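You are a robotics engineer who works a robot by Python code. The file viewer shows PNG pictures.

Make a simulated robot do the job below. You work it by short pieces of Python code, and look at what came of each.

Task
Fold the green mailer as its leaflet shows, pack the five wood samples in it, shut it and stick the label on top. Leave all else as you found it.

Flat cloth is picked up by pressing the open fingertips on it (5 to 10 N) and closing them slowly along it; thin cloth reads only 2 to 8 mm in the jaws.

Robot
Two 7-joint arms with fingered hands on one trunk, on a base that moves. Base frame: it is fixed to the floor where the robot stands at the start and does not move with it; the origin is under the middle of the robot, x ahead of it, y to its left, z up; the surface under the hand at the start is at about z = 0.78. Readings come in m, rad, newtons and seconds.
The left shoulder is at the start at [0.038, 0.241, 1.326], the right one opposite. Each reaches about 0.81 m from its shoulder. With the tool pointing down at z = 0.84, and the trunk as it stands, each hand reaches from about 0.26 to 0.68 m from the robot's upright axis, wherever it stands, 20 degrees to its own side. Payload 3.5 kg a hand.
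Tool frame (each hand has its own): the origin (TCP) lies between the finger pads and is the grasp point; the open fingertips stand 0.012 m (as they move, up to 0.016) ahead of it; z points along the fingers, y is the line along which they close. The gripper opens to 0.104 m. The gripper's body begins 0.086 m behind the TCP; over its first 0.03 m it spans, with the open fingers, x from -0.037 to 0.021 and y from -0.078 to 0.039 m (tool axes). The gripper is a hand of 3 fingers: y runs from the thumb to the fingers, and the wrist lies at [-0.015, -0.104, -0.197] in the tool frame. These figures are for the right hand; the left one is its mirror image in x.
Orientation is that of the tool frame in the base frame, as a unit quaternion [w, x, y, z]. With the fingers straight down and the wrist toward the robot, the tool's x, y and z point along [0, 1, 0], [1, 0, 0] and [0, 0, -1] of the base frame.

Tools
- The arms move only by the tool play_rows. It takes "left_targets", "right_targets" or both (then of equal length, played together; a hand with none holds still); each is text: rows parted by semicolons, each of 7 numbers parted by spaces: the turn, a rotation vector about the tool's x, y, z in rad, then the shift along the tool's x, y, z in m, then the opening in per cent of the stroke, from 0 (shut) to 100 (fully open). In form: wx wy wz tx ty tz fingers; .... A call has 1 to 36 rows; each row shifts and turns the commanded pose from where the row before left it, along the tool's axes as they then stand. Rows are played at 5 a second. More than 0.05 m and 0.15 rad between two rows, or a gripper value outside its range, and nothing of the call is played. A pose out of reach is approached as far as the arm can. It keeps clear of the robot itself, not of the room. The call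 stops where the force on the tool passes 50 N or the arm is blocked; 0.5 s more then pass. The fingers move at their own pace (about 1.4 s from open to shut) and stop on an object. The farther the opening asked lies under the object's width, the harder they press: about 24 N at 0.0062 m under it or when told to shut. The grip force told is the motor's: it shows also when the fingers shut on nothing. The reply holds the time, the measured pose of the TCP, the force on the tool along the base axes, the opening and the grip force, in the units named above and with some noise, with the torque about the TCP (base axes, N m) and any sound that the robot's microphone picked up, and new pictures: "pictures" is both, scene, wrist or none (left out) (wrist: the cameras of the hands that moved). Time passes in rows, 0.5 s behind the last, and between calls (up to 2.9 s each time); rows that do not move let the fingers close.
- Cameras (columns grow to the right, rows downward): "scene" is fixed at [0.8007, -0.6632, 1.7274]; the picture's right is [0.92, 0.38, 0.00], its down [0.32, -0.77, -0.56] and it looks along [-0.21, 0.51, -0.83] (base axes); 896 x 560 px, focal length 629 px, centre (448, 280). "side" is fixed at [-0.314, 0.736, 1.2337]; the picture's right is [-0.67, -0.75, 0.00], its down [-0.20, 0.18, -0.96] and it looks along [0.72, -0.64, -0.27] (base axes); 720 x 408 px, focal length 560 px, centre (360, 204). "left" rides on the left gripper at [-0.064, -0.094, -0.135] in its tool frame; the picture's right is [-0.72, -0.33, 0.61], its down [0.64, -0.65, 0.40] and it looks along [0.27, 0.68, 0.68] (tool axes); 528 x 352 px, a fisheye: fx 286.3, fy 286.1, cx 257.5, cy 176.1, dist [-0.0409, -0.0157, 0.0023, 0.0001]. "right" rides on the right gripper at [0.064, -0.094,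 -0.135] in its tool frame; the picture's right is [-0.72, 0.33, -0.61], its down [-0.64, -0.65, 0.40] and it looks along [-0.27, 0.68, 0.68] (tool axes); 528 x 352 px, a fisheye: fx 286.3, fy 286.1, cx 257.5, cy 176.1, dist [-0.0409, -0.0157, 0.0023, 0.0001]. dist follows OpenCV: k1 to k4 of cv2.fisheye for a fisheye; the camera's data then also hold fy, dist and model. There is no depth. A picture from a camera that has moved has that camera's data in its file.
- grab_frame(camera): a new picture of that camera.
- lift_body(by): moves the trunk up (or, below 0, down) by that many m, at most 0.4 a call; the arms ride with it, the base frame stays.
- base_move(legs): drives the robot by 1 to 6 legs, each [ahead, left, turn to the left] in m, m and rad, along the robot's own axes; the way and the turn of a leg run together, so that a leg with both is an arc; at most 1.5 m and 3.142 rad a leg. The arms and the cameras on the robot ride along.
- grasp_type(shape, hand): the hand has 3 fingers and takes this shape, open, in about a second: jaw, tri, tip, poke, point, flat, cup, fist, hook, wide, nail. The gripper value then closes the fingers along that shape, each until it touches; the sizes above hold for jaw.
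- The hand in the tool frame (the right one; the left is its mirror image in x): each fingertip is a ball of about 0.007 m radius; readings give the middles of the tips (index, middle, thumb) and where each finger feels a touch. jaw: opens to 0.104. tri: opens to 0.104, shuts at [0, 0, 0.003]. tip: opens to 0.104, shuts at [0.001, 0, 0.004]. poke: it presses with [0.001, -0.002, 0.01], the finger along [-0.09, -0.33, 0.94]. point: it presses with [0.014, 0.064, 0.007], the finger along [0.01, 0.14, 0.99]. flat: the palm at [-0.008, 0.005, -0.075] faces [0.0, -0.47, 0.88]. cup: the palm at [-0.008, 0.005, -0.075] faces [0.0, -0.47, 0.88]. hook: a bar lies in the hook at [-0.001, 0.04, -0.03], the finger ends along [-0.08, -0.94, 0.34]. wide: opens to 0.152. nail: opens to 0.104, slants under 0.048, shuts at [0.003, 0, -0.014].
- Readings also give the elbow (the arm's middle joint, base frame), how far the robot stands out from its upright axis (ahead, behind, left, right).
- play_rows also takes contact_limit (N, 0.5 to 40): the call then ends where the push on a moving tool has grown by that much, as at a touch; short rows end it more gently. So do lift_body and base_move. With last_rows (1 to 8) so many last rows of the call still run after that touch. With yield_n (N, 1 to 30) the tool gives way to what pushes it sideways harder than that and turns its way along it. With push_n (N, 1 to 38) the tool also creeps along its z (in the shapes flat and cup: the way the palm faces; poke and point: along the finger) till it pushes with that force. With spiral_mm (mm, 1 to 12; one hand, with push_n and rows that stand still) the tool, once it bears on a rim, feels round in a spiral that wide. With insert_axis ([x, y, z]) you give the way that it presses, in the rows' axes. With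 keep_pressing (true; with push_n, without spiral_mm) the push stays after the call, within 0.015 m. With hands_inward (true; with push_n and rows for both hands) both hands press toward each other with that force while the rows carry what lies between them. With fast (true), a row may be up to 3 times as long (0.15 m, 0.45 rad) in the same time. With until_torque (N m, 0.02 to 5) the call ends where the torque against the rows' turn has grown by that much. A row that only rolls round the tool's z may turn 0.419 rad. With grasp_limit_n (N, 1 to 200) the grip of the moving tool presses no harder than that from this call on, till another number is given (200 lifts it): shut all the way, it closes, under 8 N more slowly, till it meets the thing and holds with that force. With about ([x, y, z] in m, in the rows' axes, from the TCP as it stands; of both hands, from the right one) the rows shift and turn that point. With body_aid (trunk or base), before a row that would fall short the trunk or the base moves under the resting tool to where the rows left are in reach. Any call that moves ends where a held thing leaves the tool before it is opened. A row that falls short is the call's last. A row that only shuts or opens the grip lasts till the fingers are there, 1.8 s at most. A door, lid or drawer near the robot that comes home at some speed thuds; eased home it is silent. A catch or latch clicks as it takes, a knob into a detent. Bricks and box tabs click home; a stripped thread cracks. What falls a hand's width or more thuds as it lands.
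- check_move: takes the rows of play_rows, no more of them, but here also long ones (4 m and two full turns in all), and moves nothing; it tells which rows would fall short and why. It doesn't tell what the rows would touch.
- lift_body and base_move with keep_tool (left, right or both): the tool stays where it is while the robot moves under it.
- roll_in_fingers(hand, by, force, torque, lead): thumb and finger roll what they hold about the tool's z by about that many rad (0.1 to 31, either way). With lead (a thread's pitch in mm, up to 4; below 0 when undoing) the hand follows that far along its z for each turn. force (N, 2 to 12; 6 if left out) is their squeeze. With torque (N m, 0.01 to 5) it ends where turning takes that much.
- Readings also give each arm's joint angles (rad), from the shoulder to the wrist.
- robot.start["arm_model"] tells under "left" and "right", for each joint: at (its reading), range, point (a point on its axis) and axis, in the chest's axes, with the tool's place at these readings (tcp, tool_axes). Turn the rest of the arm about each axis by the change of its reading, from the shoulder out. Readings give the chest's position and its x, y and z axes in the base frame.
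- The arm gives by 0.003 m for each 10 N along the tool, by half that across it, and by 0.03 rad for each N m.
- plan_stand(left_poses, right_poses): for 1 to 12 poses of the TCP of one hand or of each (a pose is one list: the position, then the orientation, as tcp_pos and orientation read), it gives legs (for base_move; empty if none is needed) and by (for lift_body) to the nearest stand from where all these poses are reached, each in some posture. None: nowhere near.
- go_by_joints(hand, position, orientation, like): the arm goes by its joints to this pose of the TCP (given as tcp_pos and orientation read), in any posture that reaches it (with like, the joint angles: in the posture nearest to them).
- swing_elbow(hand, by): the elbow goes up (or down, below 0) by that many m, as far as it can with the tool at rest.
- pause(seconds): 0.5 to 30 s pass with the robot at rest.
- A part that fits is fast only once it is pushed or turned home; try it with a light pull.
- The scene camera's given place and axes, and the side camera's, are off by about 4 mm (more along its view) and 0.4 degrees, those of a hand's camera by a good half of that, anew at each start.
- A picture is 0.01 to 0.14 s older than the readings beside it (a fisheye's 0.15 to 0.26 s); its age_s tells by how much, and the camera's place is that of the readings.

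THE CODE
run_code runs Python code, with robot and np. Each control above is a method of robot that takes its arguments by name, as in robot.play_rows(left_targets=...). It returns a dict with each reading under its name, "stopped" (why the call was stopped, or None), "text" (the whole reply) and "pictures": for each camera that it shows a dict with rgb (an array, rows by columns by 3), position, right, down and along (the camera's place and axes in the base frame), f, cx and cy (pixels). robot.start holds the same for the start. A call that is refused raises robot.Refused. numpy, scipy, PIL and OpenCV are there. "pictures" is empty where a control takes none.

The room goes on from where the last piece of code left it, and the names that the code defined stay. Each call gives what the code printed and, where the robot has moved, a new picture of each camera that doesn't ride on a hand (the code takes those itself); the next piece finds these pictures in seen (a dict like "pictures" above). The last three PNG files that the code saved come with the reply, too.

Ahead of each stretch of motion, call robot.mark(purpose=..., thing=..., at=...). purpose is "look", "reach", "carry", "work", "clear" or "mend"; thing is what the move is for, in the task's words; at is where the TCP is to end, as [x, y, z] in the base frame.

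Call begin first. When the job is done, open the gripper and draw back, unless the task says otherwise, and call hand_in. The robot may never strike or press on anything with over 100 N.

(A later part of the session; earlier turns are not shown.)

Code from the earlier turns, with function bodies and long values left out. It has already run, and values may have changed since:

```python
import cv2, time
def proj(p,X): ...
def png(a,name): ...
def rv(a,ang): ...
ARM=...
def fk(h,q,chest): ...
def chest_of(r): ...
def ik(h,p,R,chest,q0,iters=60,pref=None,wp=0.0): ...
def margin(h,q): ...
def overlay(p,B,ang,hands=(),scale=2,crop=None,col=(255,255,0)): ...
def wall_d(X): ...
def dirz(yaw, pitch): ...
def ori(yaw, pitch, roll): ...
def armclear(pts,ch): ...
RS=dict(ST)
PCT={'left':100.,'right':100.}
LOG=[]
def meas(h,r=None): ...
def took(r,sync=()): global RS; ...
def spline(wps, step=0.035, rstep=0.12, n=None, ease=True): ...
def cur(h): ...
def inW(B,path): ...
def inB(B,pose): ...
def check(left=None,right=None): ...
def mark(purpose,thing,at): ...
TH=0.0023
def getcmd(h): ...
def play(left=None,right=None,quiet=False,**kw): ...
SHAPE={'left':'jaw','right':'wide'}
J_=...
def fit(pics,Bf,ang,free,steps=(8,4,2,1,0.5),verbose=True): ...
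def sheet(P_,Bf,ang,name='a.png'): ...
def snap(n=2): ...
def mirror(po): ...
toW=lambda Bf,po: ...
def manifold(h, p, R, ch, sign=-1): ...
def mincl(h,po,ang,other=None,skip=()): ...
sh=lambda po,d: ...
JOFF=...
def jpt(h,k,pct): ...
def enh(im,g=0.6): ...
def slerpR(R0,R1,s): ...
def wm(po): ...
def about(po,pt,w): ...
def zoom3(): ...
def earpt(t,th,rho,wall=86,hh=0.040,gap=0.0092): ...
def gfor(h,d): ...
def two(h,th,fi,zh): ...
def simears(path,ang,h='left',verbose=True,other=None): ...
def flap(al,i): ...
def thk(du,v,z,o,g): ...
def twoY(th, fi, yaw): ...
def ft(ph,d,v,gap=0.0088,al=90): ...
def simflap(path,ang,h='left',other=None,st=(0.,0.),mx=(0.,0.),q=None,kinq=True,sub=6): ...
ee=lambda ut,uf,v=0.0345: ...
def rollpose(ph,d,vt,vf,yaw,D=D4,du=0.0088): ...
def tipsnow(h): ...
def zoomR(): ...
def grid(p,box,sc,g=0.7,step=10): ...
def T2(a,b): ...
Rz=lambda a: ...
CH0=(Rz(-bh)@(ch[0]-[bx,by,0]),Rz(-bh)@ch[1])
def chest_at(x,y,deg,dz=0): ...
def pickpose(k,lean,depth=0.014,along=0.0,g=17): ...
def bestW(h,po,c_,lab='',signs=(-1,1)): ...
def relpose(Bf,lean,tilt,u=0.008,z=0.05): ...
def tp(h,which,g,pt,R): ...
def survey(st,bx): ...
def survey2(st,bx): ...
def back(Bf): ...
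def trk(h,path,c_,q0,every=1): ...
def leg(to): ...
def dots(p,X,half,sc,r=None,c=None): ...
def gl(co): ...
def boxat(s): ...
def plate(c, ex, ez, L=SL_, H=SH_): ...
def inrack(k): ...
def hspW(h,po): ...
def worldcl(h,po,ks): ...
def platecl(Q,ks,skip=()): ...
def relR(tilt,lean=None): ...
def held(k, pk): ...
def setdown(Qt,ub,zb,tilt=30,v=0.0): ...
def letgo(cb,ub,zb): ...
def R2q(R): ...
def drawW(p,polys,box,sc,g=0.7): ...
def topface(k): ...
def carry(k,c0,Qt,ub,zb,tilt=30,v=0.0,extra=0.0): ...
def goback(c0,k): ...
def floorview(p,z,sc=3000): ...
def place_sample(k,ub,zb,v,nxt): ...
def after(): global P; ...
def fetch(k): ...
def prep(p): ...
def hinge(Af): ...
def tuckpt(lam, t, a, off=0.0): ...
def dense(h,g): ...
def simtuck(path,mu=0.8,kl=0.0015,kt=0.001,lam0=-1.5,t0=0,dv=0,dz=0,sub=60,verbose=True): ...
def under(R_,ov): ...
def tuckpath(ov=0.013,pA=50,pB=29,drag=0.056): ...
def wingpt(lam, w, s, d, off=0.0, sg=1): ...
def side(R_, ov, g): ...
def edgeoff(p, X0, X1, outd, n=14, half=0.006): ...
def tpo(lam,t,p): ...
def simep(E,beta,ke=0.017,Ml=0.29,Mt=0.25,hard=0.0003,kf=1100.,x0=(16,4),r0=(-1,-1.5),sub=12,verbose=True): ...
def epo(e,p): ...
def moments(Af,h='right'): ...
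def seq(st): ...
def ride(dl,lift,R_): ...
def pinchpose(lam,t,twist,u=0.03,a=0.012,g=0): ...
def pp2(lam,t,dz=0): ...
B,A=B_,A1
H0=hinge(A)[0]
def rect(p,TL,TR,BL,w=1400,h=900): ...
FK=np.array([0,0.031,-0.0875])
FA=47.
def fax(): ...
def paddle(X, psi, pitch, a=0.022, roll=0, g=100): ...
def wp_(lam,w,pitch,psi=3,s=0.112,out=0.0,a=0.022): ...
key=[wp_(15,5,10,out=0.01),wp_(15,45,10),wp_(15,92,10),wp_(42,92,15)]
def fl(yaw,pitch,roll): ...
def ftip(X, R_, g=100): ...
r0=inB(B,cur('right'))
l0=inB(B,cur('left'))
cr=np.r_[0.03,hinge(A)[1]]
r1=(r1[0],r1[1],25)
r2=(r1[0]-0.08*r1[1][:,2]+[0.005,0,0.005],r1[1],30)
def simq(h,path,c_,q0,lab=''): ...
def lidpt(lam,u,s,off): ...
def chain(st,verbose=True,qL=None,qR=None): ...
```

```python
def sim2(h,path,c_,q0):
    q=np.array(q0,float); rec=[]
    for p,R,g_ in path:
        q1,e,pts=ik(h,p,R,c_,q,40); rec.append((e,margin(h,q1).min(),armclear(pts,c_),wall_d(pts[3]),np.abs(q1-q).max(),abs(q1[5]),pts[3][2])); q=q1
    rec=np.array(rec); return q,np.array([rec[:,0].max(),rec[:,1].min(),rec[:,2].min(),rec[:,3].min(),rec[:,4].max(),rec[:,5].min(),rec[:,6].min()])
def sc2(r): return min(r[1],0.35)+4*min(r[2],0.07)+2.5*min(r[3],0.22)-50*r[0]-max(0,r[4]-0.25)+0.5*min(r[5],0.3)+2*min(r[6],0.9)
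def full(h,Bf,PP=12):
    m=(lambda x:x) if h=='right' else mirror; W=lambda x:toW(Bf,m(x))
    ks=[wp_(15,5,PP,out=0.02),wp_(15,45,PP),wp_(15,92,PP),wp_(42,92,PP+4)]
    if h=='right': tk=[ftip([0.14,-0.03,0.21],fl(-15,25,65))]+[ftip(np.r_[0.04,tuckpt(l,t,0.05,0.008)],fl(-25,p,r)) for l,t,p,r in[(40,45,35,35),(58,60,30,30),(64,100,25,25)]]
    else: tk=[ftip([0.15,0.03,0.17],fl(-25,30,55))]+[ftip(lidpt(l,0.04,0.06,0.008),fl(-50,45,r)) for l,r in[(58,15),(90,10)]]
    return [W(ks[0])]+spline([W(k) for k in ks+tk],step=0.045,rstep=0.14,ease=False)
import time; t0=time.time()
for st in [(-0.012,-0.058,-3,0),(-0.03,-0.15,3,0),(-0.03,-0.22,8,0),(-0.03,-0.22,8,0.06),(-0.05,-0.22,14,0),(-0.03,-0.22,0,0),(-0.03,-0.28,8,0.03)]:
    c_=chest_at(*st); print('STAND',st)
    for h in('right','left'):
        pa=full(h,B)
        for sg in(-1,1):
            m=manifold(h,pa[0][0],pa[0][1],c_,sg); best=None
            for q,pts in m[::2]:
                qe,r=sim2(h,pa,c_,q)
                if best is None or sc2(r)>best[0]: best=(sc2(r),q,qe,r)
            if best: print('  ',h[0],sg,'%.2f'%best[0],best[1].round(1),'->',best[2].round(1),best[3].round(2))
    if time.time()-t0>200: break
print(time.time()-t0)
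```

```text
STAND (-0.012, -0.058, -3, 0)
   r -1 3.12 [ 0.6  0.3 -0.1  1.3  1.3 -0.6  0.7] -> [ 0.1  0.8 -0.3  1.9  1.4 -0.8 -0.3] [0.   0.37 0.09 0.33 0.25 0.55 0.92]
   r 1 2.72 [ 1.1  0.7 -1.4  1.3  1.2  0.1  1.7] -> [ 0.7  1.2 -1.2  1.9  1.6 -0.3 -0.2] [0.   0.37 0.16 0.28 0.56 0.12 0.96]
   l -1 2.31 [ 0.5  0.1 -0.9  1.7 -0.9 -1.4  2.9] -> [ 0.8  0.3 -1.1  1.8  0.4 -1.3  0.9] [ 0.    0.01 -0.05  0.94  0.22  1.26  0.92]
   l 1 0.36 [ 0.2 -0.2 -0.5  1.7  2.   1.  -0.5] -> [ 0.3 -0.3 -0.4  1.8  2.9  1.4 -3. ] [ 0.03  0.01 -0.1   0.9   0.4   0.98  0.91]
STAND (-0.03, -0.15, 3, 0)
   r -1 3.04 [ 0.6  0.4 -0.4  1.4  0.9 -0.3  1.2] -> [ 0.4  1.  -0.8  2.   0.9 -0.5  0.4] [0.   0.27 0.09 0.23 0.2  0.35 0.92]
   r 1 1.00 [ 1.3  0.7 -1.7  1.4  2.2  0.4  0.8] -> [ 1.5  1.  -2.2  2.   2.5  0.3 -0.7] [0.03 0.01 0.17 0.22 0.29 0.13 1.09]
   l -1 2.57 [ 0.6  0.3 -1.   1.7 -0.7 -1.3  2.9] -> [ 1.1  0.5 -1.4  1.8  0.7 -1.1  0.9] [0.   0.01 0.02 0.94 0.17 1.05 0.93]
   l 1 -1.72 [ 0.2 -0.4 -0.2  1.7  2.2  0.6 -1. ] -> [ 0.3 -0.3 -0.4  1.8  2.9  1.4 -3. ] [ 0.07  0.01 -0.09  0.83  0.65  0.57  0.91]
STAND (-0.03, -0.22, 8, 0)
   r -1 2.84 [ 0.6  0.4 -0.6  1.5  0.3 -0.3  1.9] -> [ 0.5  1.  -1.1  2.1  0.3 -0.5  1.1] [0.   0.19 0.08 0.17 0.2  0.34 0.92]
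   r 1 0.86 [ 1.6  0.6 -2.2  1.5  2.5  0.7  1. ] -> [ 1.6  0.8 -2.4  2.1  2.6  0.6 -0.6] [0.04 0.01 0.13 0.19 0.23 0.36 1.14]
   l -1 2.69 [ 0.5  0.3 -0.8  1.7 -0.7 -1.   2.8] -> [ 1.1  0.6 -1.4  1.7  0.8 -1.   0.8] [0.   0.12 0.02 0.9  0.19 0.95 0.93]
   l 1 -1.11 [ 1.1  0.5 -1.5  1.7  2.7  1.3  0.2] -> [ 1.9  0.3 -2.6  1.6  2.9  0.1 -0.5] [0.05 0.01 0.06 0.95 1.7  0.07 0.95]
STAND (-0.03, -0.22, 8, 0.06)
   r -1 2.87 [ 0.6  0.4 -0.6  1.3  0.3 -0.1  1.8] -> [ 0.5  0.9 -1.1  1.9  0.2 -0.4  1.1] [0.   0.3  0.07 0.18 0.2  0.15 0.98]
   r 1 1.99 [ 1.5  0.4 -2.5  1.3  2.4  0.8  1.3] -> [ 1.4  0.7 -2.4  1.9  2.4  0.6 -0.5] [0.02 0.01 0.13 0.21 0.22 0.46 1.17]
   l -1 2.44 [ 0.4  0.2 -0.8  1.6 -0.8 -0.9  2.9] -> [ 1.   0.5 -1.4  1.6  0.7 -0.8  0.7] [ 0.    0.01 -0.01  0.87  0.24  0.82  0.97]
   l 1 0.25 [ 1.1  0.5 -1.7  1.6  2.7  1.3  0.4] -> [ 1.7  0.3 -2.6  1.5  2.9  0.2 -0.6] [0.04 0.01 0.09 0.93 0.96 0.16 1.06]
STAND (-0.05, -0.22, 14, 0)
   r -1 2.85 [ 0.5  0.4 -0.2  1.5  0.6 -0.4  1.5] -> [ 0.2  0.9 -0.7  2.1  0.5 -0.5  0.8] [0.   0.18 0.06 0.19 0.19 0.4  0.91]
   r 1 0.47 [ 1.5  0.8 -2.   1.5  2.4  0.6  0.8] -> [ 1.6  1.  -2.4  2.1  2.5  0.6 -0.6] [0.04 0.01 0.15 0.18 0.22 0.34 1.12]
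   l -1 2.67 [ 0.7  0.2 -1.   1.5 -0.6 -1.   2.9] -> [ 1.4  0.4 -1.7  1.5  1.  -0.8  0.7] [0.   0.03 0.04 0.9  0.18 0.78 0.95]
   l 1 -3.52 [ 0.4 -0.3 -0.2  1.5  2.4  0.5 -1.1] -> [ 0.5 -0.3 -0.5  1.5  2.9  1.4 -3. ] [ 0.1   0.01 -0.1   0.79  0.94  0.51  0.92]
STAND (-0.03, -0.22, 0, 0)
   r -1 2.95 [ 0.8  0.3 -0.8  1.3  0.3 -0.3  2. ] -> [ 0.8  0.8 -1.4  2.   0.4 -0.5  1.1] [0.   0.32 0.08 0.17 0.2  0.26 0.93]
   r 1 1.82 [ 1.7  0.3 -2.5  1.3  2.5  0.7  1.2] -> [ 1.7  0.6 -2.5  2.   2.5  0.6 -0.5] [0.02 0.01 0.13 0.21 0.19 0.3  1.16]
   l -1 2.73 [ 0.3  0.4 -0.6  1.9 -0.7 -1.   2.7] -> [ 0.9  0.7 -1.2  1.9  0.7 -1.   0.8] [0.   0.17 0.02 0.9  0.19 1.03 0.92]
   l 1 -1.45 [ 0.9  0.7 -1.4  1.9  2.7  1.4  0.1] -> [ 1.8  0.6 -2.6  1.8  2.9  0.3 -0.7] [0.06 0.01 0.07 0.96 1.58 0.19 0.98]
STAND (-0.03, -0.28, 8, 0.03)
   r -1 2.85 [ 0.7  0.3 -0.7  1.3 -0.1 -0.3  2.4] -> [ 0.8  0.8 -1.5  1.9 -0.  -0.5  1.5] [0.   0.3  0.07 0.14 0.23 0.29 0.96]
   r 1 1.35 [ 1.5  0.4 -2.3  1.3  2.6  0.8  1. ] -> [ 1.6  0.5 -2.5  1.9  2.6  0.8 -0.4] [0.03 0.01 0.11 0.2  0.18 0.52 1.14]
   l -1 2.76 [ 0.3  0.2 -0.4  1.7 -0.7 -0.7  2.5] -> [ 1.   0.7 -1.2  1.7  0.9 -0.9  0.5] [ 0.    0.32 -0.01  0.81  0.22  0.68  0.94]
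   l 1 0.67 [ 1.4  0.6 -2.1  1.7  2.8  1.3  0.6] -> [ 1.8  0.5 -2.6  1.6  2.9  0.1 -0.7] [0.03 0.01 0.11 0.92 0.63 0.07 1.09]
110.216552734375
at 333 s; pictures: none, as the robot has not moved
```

```python
def lw(lam,w,psi,pitch,out=0,s=0.11,a=0.07,roll=0): return mirror(paddle(wingpt(lam,w,s,0.066)+[out+0.001,0,0],-psi,pitch,a,roll))
c0=chest_of(RS)
for st in [None,(-0.03,-0.12,2,0),(-0.02,-0.17,3,0)]:
  c_=c0 if st is None else chest_at(*st); print('STAND',st)
  for psi,pit in[(20,20),(20,35),(20,50),(30,20),(30,35),(30,50)]:
    ks=[lw(15,2,psi,pit,0.02),lw(15,45,psi,pit),lw(15,92,psi+5,pit),lw(42,92,psi+5,pit+3)]+[mirror(k) for k in[ftip([0.15,0.03,0.17],fl(-40,40,55))]+[ftip(lidpt(l,0.04,0.06,0.008),fl(-55,45,r)) for l,r in[(58,15),(90,10)]]]
    ks=inW(B,ks); pa=[ks[0]]+spline(ks,step=0.045,rstep=0.14,ease=False)
    for sg in(-1,):
        m=manifold('left',pa[0][0],pa[0][1],c_,sg); best=None
        for q,pts in m[::2]:
            qe,r=sim2('left',pa,c_,q)
            if best is None or sc2(r)>best[0]: best=(sc2(r),q,qe,r)
        if best: print('  ',psi,pit,sg,'%.2f'%best[0],best[1].round(1),'->',best[2].round(1),best[3].round(2))
```

```text
STAND None
   20 20 -1 2.73 [ 0.6  0.5 -1.1  2.1 -0.4 -1.3  2.8] -> [ 1.2  0.4 -1.5  1.8  0.6 -1.1  1.1] [0.   0.18 0.01 1.06 0.19 1.07 0.94]
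   20 35 -1 2.86 [ 0.6  0.4 -0.9  2.2 -0.1 -1.5  2.6] -> [ 1.1  0.4 -1.4  1.8  0.6 -1.1  1. ] [0.   0.26 0.03 1.04 0.14 1.12 0.95]
   20 50 -1 2.97 [ 0.9  0.4 -1.   2.1  0.4 -1.7  2.7] -> [ 1.3  0.4 -1.7  1.8  0.7 -1.   1.2] [0.   0.19 0.08 1.04 0.15 1.01 1.  ]
   30 20 -1 2.83 [ 0.6  0.6 -1.1  2.2 -0.3 -1.1  2.7] -> [ 1.2  0.4 -1.6  1.8  0.6 -1.1  1.1] [0.   0.24 0.02 1.1  0.19 1.06 0.95]
   30 35 -1 2.96 [ 0.8  0.6 -1.   2.2  0.1 -1.3  2.6] -> [ 1.2  0.4 -1.6  1.8  0.6 -1.   1.1] [0.   0.27 0.05 1.08 0.15 1.05 0.97]
   30 50 -1 3.05 [ 0.9  0.5 -0.9  2.1  0.5 -1.6  2.5] -> [ 1.2  0.4 -1.6  1.8  0.6 -1.1  1.1] [0.   0.27 0.08 1.06 0.15 1.05 0.99]
STAND (-0.03, -0.12, 2, 0)
   20 20 -1 2.89 [ 0.5  0.5 -1.   2.1 -0.3 -1.1  2.7] -> [ 1.2  0.5 -1.5  1.7  0.7 -1.   0.9] [0.   0.3  0.02 1.04 0.21 0.97 0.94]
   20 35 -1 3.03 [ 0.8  0.6 -1.   2.1  0.1 -1.3  2.6] -> [ 1.3  0.5 -1.6  1.7  0.8 -0.9  1. ] [0.   0.31 0.06 1.04 0.15 0.93 0.97]
   20 50 -1 3.10 [ 0.8  0.4 -0.8  2.   0.4 -1.6  2.4] -> [ 1.1  0.5 -1.4  1.7  0.7 -1.   0.9] [0.   0.32 0.08 1.01 0.15 1.01 0.98]
   30 20 -1 2.96 [ 0.6  0.7 -1.   2.1 -0.2 -0.9  2.6] -> [ 1.2  0.5 -1.6  1.7  0.8 -0.9  0.9] [0.   0.3  0.04 1.08 0.2  0.89 0.95]
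   30 35 -1 3.09 [ 0.9  0.7 -1.1  2.2  0.3 -1.1  2.6] -> [ 1.4  0.5 -1.7  1.7  0.8 -0.9  1.1] [0.   0.31 0.07 1.09 0.15 0.86 1.  ]
   30 50 -1 3.10 [ 0.8  0.5 -0.8  2.1  0.6 -1.5  2.3] -> [ 1.2  0.5 -1.4  1.7  0.7 -1.   0.9] [0.   0.32 0.09 1.05 0.15 1.01 0.99]
STAND (-0.02, -0.17, 3, 0)
   20 20 -1 2.87 [ 0.6  0.7 -1.   2.2 -0.3 -1.   2.8] -> [ 1.3  0.6 -1.6  1.8  0.8 -0.9  0.9] [0.   0.23 0.04 1.05 0.21 0.88 0.95]
   20 35 -1 2.99 [ 0.8  0.8 -1.1  2.2  0.2 -1.2  2.7] -> [ 1.3  0.6 -1.7  1.8  0.8 -0.8  1. ] [0.   0.25 0.06 1.05 0.17 0.85 0.99]
   20 50 -1 3.04 [ 0.7  0.5 -0.6  2.1  0.5 -1.6  2.3] -> [ 1.   0.6 -1.3  1.8  0.7 -1.   0.7] [0.   0.26 0.07 0.99 0.15 1.04 0.96]
   30 20 -1 2.94 [ 0.6  0.9 -1.   2.2 -0.1 -0.8  2.7] -> [ 1.3  0.6 -1.6  1.8  0.8 -0.9  0.9] [0.   0.24 0.05 1.08 0.2  0.79 0.97]
   30 35 -1 3.03 [ 0.7  0.8 -0.9  2.2  0.4 -1.   2.5] -> [ 1.2  0.6 -1.5  1.8  0.8 -0.9  0.9] [0.   0.25 0.07 1.08 0.15 0.91 0.99]
   30 50 -1 3.05 [ 0.6  0.4 -0.4  2.1  0.5 -1.6  2. ] -> [ 0.9  0.5 -1.1  1.8  0.7 -1.1  0.6] [0.   0.27 0.07 0.99 0.14 1.14 0.94]
at 333 s; pictures: none, as the robot has not moved
```

```python
FLAT={'iP':(0.012,0.0624,-0.055),'iD':(0.012,0.082,-0.0365),'idx':(0.012,0.098,-0.0215),'mP':(-0.012,0.0715,-0.053),'mD':(-0.012,0.091,-0.035),'mid':(-0.012,0.106,-0.020),'tm':(0.025,-0.02,-0.06),'tI':(0.035,0.0,-0.04),'th':(0.041,0.018,-0.025)}
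if 'jpt0' not in globals(): jpt0=jpt
def jpt(h,k,pct): return np.array(FLAT[k],float) if SHAPE[h]=='flat' else jpt0(h,k,pct)
A2=dict(A,lid=15,tuck=47)
r3=(r2[0]+[0.05,-0.025,0.0],ori(-5,20,15),40)
l1=(l0[0]+[-0.012,-0.004,0.035],l0[1],42); l2=(l0[0]+[-0.055,-0.01,0.085],ori(38,45,-10),50)
pr=spline([r0,r1],n=4,ease=False)+spline([r1,r2,r3],n=6,ease=False)
pl=[l0]*3+spline([l0,l1,l2],n=7)
for i,(a_,b_) in enumerate(zip(pr,pl)): print(i,mincl('right',a_,A if i<1 else A2),'|',mincl('left',b_,A2,a_))
qr=simq('right',inW(B,pr),c0,RS['right_joint angles']); ql=simq('left',inW(B,pl),c0,RS['left_joint angles'])
check(inW(B,pl),inW(B,pr))
def jpath(h,q0,tgt,like,c_,Af,n=12):
    q1,e,pts=ik(h,tgt[0],tgt[1],c_,like,80); print(h,q0.round(2),'->',q1.round(2),'e %.4f'%e)
    for s in np.linspace(0,1,n+1):
        p,R_,pts,_=fk(h,q0+(q1-q0)*s,c_); po=inB(B,(p,R_,100)); print('  %.2f'%s,po[0].round(3),mincl(h,po,Af),'|',worldcl(h,(p,R_,100),[]),'body %.2f'%armclear(pts,c_))
    return q1
SHAPE['left']=SHAPE['right']='flat'
jpath('right',qr,toW(B,wp_(15,5,12,out=0.03)),[0.6,0.3,-0.1,1.3,1.3,-0.6,0.7],c0,A2)
jpath('left',ql,toW(B,lw(15,2,17,32,0.03)),[0.7,0.4,-1.0,2.1,-0.1,-1.5,2.6],c0,A2)
SHAPE['left']=SHAPE['right']='wide'
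```

```text
0 th3-tuck 1 th3-lid 8 wrist-F 38 | idx3-bL -5 idx3-oL -5 idx3-eFL -2
1 th3-lid 2 th3-tuck 3 cam-F 61 | idx3-bL -5 idx3-oL -5 idx3-eFL -2
2 th3-lid 7 th3-tuck 8 mid3-wR 73 | idx3-bL -5 idx3-oL -5 idx3-eFL -2
3 th3-tuck 12 th3-lid 14 mid3-wR 76 | idx3-bL 14 idx3-oL 14 idx3-iL 16
4 th3-tuck 16 th3-lid 41 th3-wR 88 | idx3-bL 34 idx3-oL 34 idx3-iL 36
5 th3-tuck 19 th3-lid 67 th3-wR 104 | idx3-bL 54 idx3-oL 54 idx3-iL 57
6 th3-tuck 30 th3-lid 86 th3-wR 117 | idx3-bL 75 idx3-oL 75 idx3-iL 78
7 mid3-tuck 37 th3-lid 99 mid3-wR 122 | idx3-bL 91 idx3-oL 91 th3-F 92
8 mid3-tuck 42 mid3-lid 109 mid3-wR 121 | mid2-wL 95 th3-oL 98 th3-F 98
9 mid3-tuck 46 mid3-lid 112 mid3-wR 118 | mid2-wL 96 th3-table 101 th3-oL 102
    n 10 err 0.000 marg 0.36 body 0.15 wall 0.30 dq 0.20 |q6| 0.76 [ 0.79  1.13 -1.24  2.1  -1.23 -0.81  2.47] elb z 1.10
    n 10 err 0.000 marg 0.21 body -0.08 wall 1.01 dq 0.11 |q6| 0.35 [-0.46 -0.16 -0.43  2.3  -0.55 -0.38  0.3 ] elb z 0.95
every row is in reach
left fingertips at the last pose, as now bent (base frame): [[0.419, -0.019, 0.949], [0.422, -0.002, 0.947], [0.363, -0.009, 0.894]]
right fingertips at the last pose, as now bent (base frame): [[0.513, -0.27, 1.054], [0.519, -0.287, 1.05], [0.51, -0.275, 1.042]]
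right [ 0.79  1.13 -1.24  2.1  -1.23 -0.81  2.47] -> [ 0.64  0.3  -0.14  1.21  1.32 -0.63  0.6 ] e 0.0001
  0.00 [ 0.085 -0.073  0.271] th3-tuck 74 th3-lid 144 th3-wR 161 | th3-leaflet 342 body 0.18
  0.08 [ 0.118 -0.048  0.261] th3-tuck 44 th3-lid 112 th3-wR 121 | th3-leaflet 325 body 0.20
  0.17 [ 0.148 -0.027  0.248] th3-tuck 27 th3-lid 85 th3-wR 91 | th3-leaflet 315 body 0.21
  0.25 [ 0.17  -0.011  0.232] th3-tuck 29 th3-lid 66 th3-wR 70 | th3-leaflet 310 body 0.22
  0.33 [0.185 0.001 0.215] th2-tuck 36 th3-wR 53 th3-lid 59 | th3-leaflet 307 body 0.22
  0.42 [0.192 0.012 0.197] th3-wR 37 th1-tuck 43 th3-lid 58 | th3-leaflet 303 body 0.22
  0.50 [0.191 0.021 0.181] th3-wR 23 th1-tuck 48 th2-lid 56 | th3-leaflet 297 body 0.22
  0.58 [0.184 0.029 0.169] th3-wR 12 th1-tuck 50 th2-lid 52 | th3-leaflet 288 body 0.21
  0.67 [0.172 0.037 0.161] th3-wR 4 th2-lid 47 th1-tuck 48 | th3-leaflet 278 body 0.20
  0.75 [0.158 0.045 0.159] th3-wR -0 th2-lid 41 th1-tuck 45 | th3-leaflet 269 body 0.19
  0.83 [0.146 0.053 0.163] th2-wR -1 th2-lid 36 th1-tuck 42 | th3-leaflet 262 body 0.17
  0.92 [0.138 0.059 0.171] th2-wR 2 th2-lid 36 th1-tuck 41 | th3-leaflet 260 body 0.16
  1.00 [0.135 0.064 0.18 ] th2-wR 7 th2-lid 40 th1-tuck 44 | th3-leaflet 264 body 0.15
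left [-0.46 -0.16 -0.43  2.3  -0.55 -0.38  0.3 ] -> [ 0.65  0.41 -1.    2.18 -0.17 -1.52  2.67] e 0.0000
  0.00 [-0.208 -0.091  0.144] mid3-wL 71 idx3-tuck 75 mid3-lid 98 | mid3-leaflet 254 body -0.08
  0.08 [-0.183 -0.092  0.154] idx3-tuck 57 mid3-wL 63 mid3-lid 81 | mid3-leaflet 246 body -0.07
  0.17 [-0.16  -0.095  0.164] idx3-tuck 41 mid3-wL 55 mid3-lid 66 | mid3-leaflet 237 body -0.06
  0.25 [-0.142 -0.097  0.173] idx3-tuck 28 mid3-wL 47 mid3-lid 52 | mid3-leaflet 228 body -0.06
  0.33 [-0.127 -0.098  0.18 ] idx3-tuck 19 mid3-wL 39 mid3-lid 42 | mid3-leaflet 219 body -0.05
  0.42 [-0.116 -0.098  0.185] idx3-tuck 15 mid3-wL 32 mid3-lid 36 | mid3-leaflet 209 body -0.03
  0.50 [-0.108 -0.095  0.188] idx3-tuck 16 mid3-wL 26 mid3-lid 31 | mid3-leaflet 198 body -0.02
  0.58 [-0.105 -0.088  0.19 ] idx3-tuck 20 mid3-wL 23 idx3-lid 28 | mid3-leaflet 187 body -0.00
  0.67 [-0.105 -0.078  0.191] mid3-wL 18 idx3-lid 23 idx3-tuck 27 | mid3-leaflet 176 body 0.01
  0.75 [-0.109 -0.064  0.191] idx3-wL 8 idx3-lid 23 th3-tuck 29 | mid3-leaflet 165 body 0.03
  0.83 [-0.117 -0.046  0.192] idx3-wL -5 th3-tuck 23 idx3-lid 36 | mid3-leaflet 155 body 0.04
  0.92 [-0.129 -0.024  0.195] idx3-wL -2 th3-tuck 32 th3-lid 44 | mid3-leaflet 146 body 0.06
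  1.00 [-0.146  0.     0.2  ] idx2-wL 28 th3-lid 50 th3-tuck 52 | mid3-leaflet 140 body 0.07
at 333 s; pictures: scene, side
```

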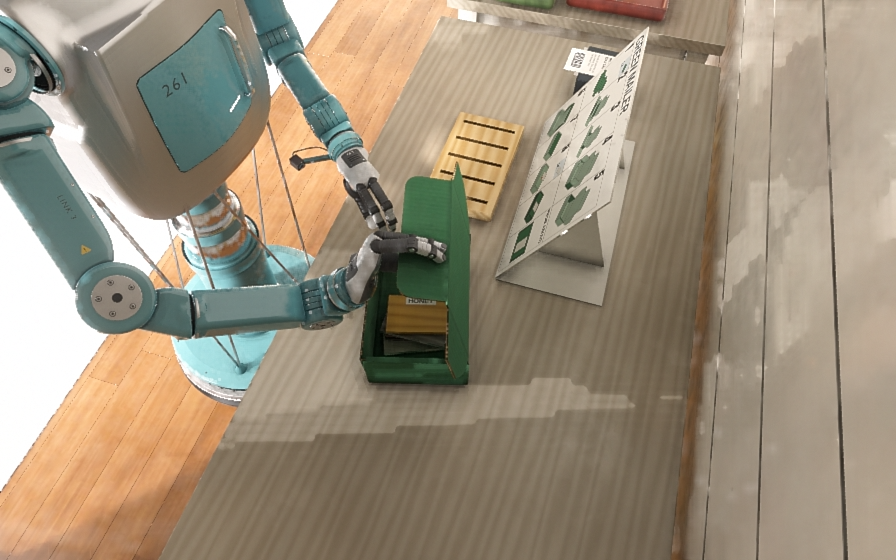

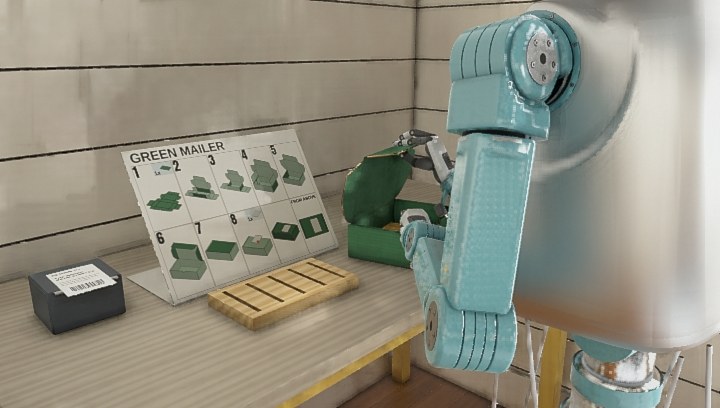

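```python
for d,o in [([-0.05,0.0,0.06],(47,55,0)),([-0.06,0.0,0.07],(50,62,0)),([-0.06,0.01,0.06],(55,60,-10)),([-0.04,0.0,0.06],(40,65,-15)),([-0.07,0.0,0.06],(45,65,-25))]:
    l1=(l0[0]+[-0.008,0.0,0.025],slerpR(l0[1],ori(*o),0.25),44); l2=(l0[0]+d,ori(*o),55)
    pl=[l0]*3+spline([l0,l1,l2],n=7); print(d,o); ql=simq('left',inW(B,pl),c0,RS['left_joint angles'])
    print('   ',mincl('left',l2,A2),end=' | flat '); SHAPE['left']='flat'; print(mincl('left',l2,A2)); SHAPE['left']='wide'
```

```text
[-0.05, 0.0, 0.06] (47, 55, 0)
    n 10 err 0.000 marg 0.20 body 0.00 wall 1.11 dq 0.07 |q6| 0.35 [-0.15  0.25 -0.51  2.31 -0.18 -0.72  0.26] elb z 0.92
    idx3-bL 71 idx3-oL 71 idx3-eFL 74 | flat mid3-wL 58 mid3-tuck 66 mid3-lid 72
[-0.06, 0.0, 0.07] (50, 62, 0)
    n 10 err 0.000 marg 0.13 body 0.02 wall 1.12 dq 0.12 |q6| 0.35 [-0.02  0.34 -0.52  2.39 -0.02 -0.97  0.27] elb z 0.92
    idx3-bL 78 idx3-oL 78 idx3-eFL 82 | flat mid3-wL 55 mid3-tuck 65 mid3-lid 70
[-0.06, 0.01, 0.06] (55, 60, -10)
    n 10 err 0.000 marg 0.18 body 0.01 wall 1.12 dq 0.10 |q6| 0.35 [-0.07  0.31 -0.47  2.33 -0.03 -0.87  0.32] elb z 0.92
    idx3-bL 74 idx3-oL 74 mid2-wL 77 | flat mid3-wL 41 mid3-lid 65 mid3-tuck 71
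[-0.04, 0.0, 0.06] (40, 65, -15)
    n 10 err 0.000 marg 0.20 body -0.08 wall 0.99 dq 0.12 |q6| 0.35 [-0.21 -0.2  -0.5   2.28 -0.53 -0.99  0.29] elb z 0.93
    idx3-bL 65 idx3-oL 65 idx3-eFL 68 | flat mid3-wL 35 mid3-lid 65 idx3-tuck 71
[-0.07, 0.0, 0.06] (45, 65, -25)
    n 10 err 0.000 marg 0.15 body -0.07 wall 1.00 dq 0.12 |q6| 0.35 [-0.27 -0.18 -0.44  2.36 -0.48 -0.99  0.32] elb z 0.93
    mid2-wL 85 th3-table 89 idx3-bL 90 | flat mid3-wL 43 idx3-lid 89 th3-oL 93
at 333 s; pictures: none, as the robot has not moved
```

```python
l2=(l0[0]+[-0.052,0.0,0.055],ori(50,57,0),55); l1=(l0[0]+[-0.008,0.0,0.024],slerpR(l0[1],l2[1],0.25),44)
pl=[l0]*3+spline([l0,l1,l2],n=8)
r3=(r2[0]+[0.085,-0.025,-0.005],ori(-2,20,20),45); r2b=(r2[0]+[0.008,0,0],r2[1],32)
pr=spline([r0,r1],n=4,ease=False)+spline([r1,r2b,r3],n=7,ease=False)
for i,(a_,b_) in enumerate(zip(pr,pl)): print(i,mincl('right',a_,A if i<1 else A2))
simq('right',inW(B,pr),c0,RS['right_joint angles']); simq('left',inW(B,pl),c0,RS['left_joint angles'])
mark('clear','tuck flap of the mailer',B.W(r3[0]))
r=play(inW(B,pl),inW(B,pr))
P=snap(); B,A=fit(list(P.values()),B,A2,['x','y','yaw','B','lid','tuck','wR','wL','F'],(4,2,1,0.5)); H0=hinge(A)[0]
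sheet(P,B,A)
```

```text
0 th3-tuck 1 th3-lid 8 wrist-F 38
1 th3-lid 2 th3-tuck 3 cam-F 61
2 th3-lid 7 th3-tuck 8 mid3-wR 73
3 th3-tuck 12 th3-lid 14 mid3-wR 76
4 th3-tuck 16 th3-lid 42 th3-wR 88
5 th3-tuck 21 th3-lid 68 th3-wR 102
6 th3-tuck 31 th3-lid 86 th3-wR 113
7 mid3-tuck 38 th3-lid 97 mid3-wR 118
8 mid3-tuck 42 th3-lid 107 mid3-wR 117
9 mid3-tuck 47 mid3-lid 111 mid3-wR 117
10 idx3-tuck 56 mid3-lid 114 th3-wR 119
    n 11 err 0.000 marg 0.36 body 0.16 wall 0.30 dq 0.20 |q6| 0.76 [ 0.77  1.14 -1.22  2.06 -1.18 -0.86  2.53] elb z 1.10
    n 11 err 0.000 marg 0.20 body 0.01 wall 1.12 dq 0.07 |q6| 0.35 [-0.1   0.33 -0.52  2.31 -0.09 -0.75  0.27] elb z 0.93
t 335.2 stopped: None
  left p [ 0.4006 -0.0105  0.8932] dcmd mm [ 0.4 -0.7 -0.5] drot [-0.002 -0.001  0.   ] F [0.6, 0.3, -0.1] T [-0.02, -0.04, -0.02] w 0.0838 0.1
     q [-0.098, 0.325, -0.527, 2.306, -0.106, -0.747, 0.278] elbow [0.0315, 0.2688, 0.9231] wall 1.14
  right p [ 0.525  -0.3101  1.0471] dcmd mm [1.6 0.4 1.7] drot [ 0.002 -0.     0.003] F [0.2, 0.1, -0.2] T [-0.02, -0.02, 0.02] w 0.067 0.0
     q [0.792, 1.147, -1.234, 2.061, -1.173, -0.859, 2.536] elbow [0.1267, -0.5629, 1.1015] wall 0.30
fit [ 0.5505 -0.1724] 20.7 shift mm 0.25 1.25 {'B': 89.5, 'wR': 7.0, 'F': 87.5, 'eFR': 92, 'eBR': 91, 'oR': 90, 'iR': 180, 'lid': 15, 'tuck': 40, 'wL': 3, 'eBL': 90, 'eFL': 90, 'oL': 90, 'iL': 180} cost 1861
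at 335 s; pictures: scene, side, a.png
```

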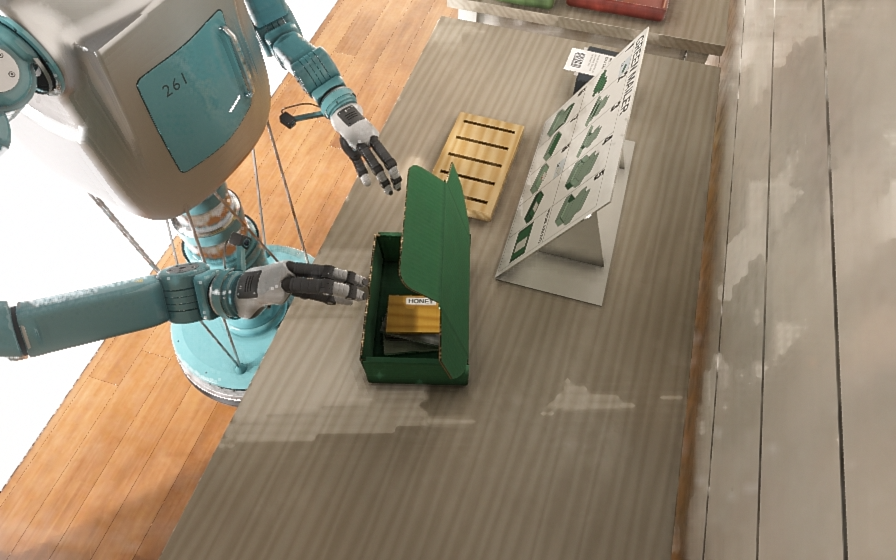

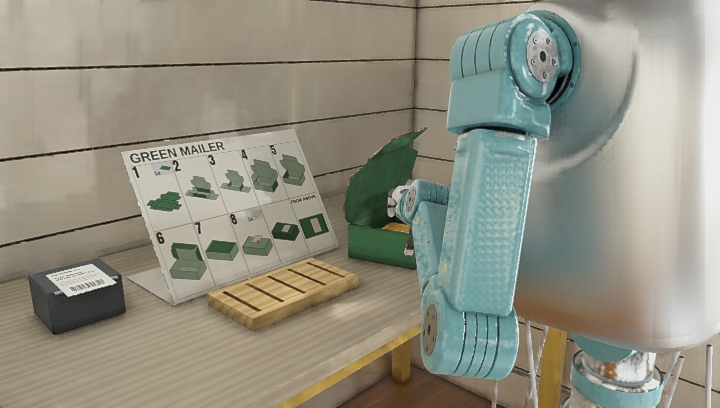

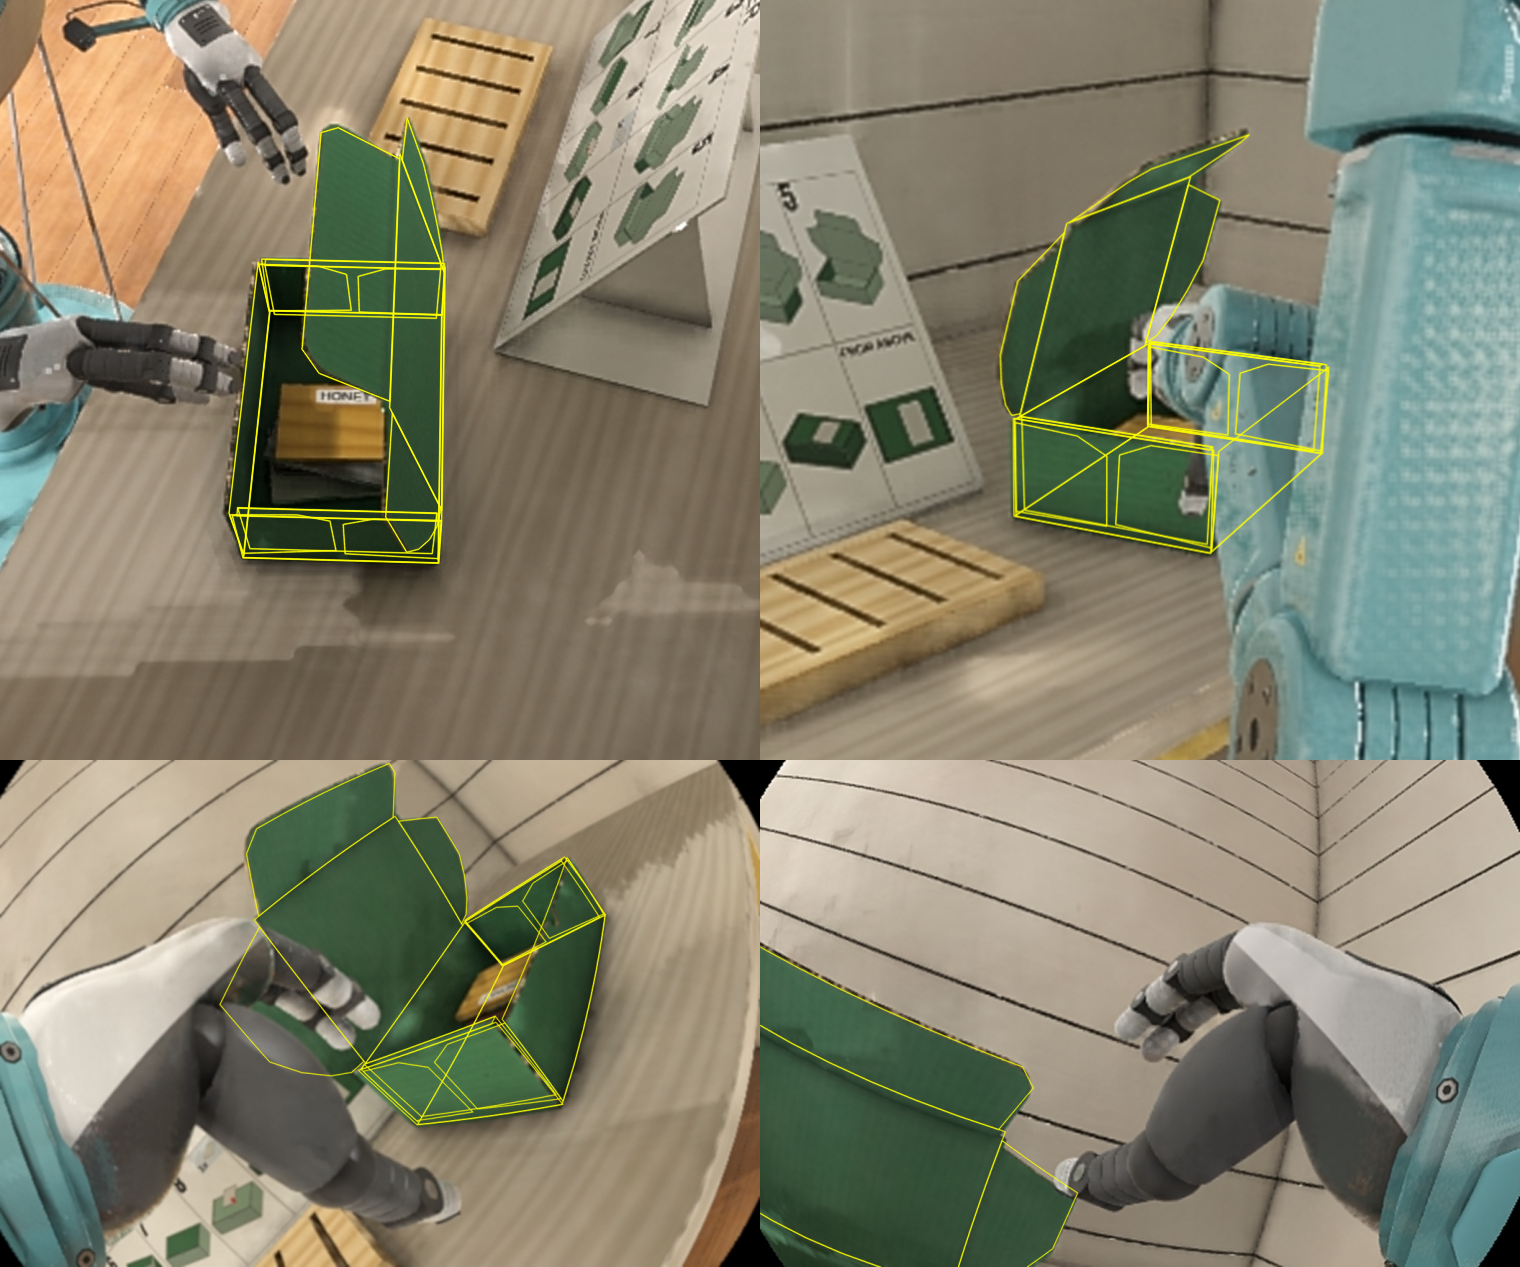

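```python
mark('reach','wings of the mailer lid',B.W(wp_(15,7,12,out=0.03)[0]))
for h in('right','left'):
    r=took(robot.grasp_type(shape='flat',hand=h)); SHAPE[h]='flat'; PCT[h]=100
    print(h,r[h+'_fingertips'],r[h+'_grip_width'],r['stopped'])
print(r['text'][-900:])
P=snap()
def hview(c,h,half=70,sc=5,ov=True):
    p,R_=meas(h); X=p+R_@[0,0.03,-0.07]; u,v=proj(P[c],X[None])[0].astype(int); H_,W_=P[c]['rgb'].shape[:2]
    u=int(np.clip(u,half,W_-half)); v=int(np.clip(v,half,H_-half))
    return enh(overlay(P[c],B,None,[(h,p,R_,100)] if ov else [],sc,(u-half,v-half,u+half,v+half)),0.8)
png(np.concatenate([np.concatenate([hview('scene','right',ov=o),hview('scene','left',ov=o)],1) for o in(False,True)]),'a.png')
png(np.concatenate([cv2.resize(P['right']['rgb'],None,fx=2,fy=2),overlay(P['right'],B,None,[('right',*meas('right'),100)],2)]),'b.png')
```

```text
right [[0.0113, 0.0952, -0.0234], [-0.011, 0.1015, -0.0138], [0.048, 0.0518, -0.0461]] 0.0959 None
left [[-0.0107, 0.0949, -0.0227], [0.0105, 0.1011, -0.0137], [-0.0468, 0.053, -0.047]] 0.0 None
ingertips: [[-0.0107, 0.0949, -0.0227], [0.0105, 0.1011, -0.0137], [-0.0468, 0.053, -0.047]]
left_joint angles: [-0.098, 0.325, -0.527, 2.309, -0.105, -0.75, 0.278]
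left_elbow: [0.0315, 0.2688, 0.9231]
right_tcp_pos: [0.5233, -0.3103, 1.0469]
right_orientation: [0.229, 0.564, 0.594, 0.526]
right_wrist_force: [-0.2, 0.7, -0.1]
right_torque: [0.0, -0.02, 0.0]
right_grip_width: 0.0959
right_gripper_force: 0.1
right_shape: flat
right_fingertips: [[0.011, 0.0959, -0.0249], [-0.0108, 0.1057, -0.02], [0.04, 0.0564, -0.0464]]
right_joint angles: [0.792, 1.147, -1.234, 2.065, -1.173, -0.862, 2.532]
right_elbow: [0.1221, -0.5641, 1.1046]
trunk travel left (down, up): [-0.31, 0.444]
robot x, y, heading: [-0.0115, -0.0482, -0.05]
stands out: [0.592, 0.24, 0.392, 0.574]
chest position: [0.0303, -0.0555, 1.2164]
chest axes: [[0.9915, -0.0525, -0.1191], [0.0528, 0.9986, 0.0], [0.1189, -0.0063, 0.9929]]
at 337 s; pictures: scene, side, a.png, b.png
```

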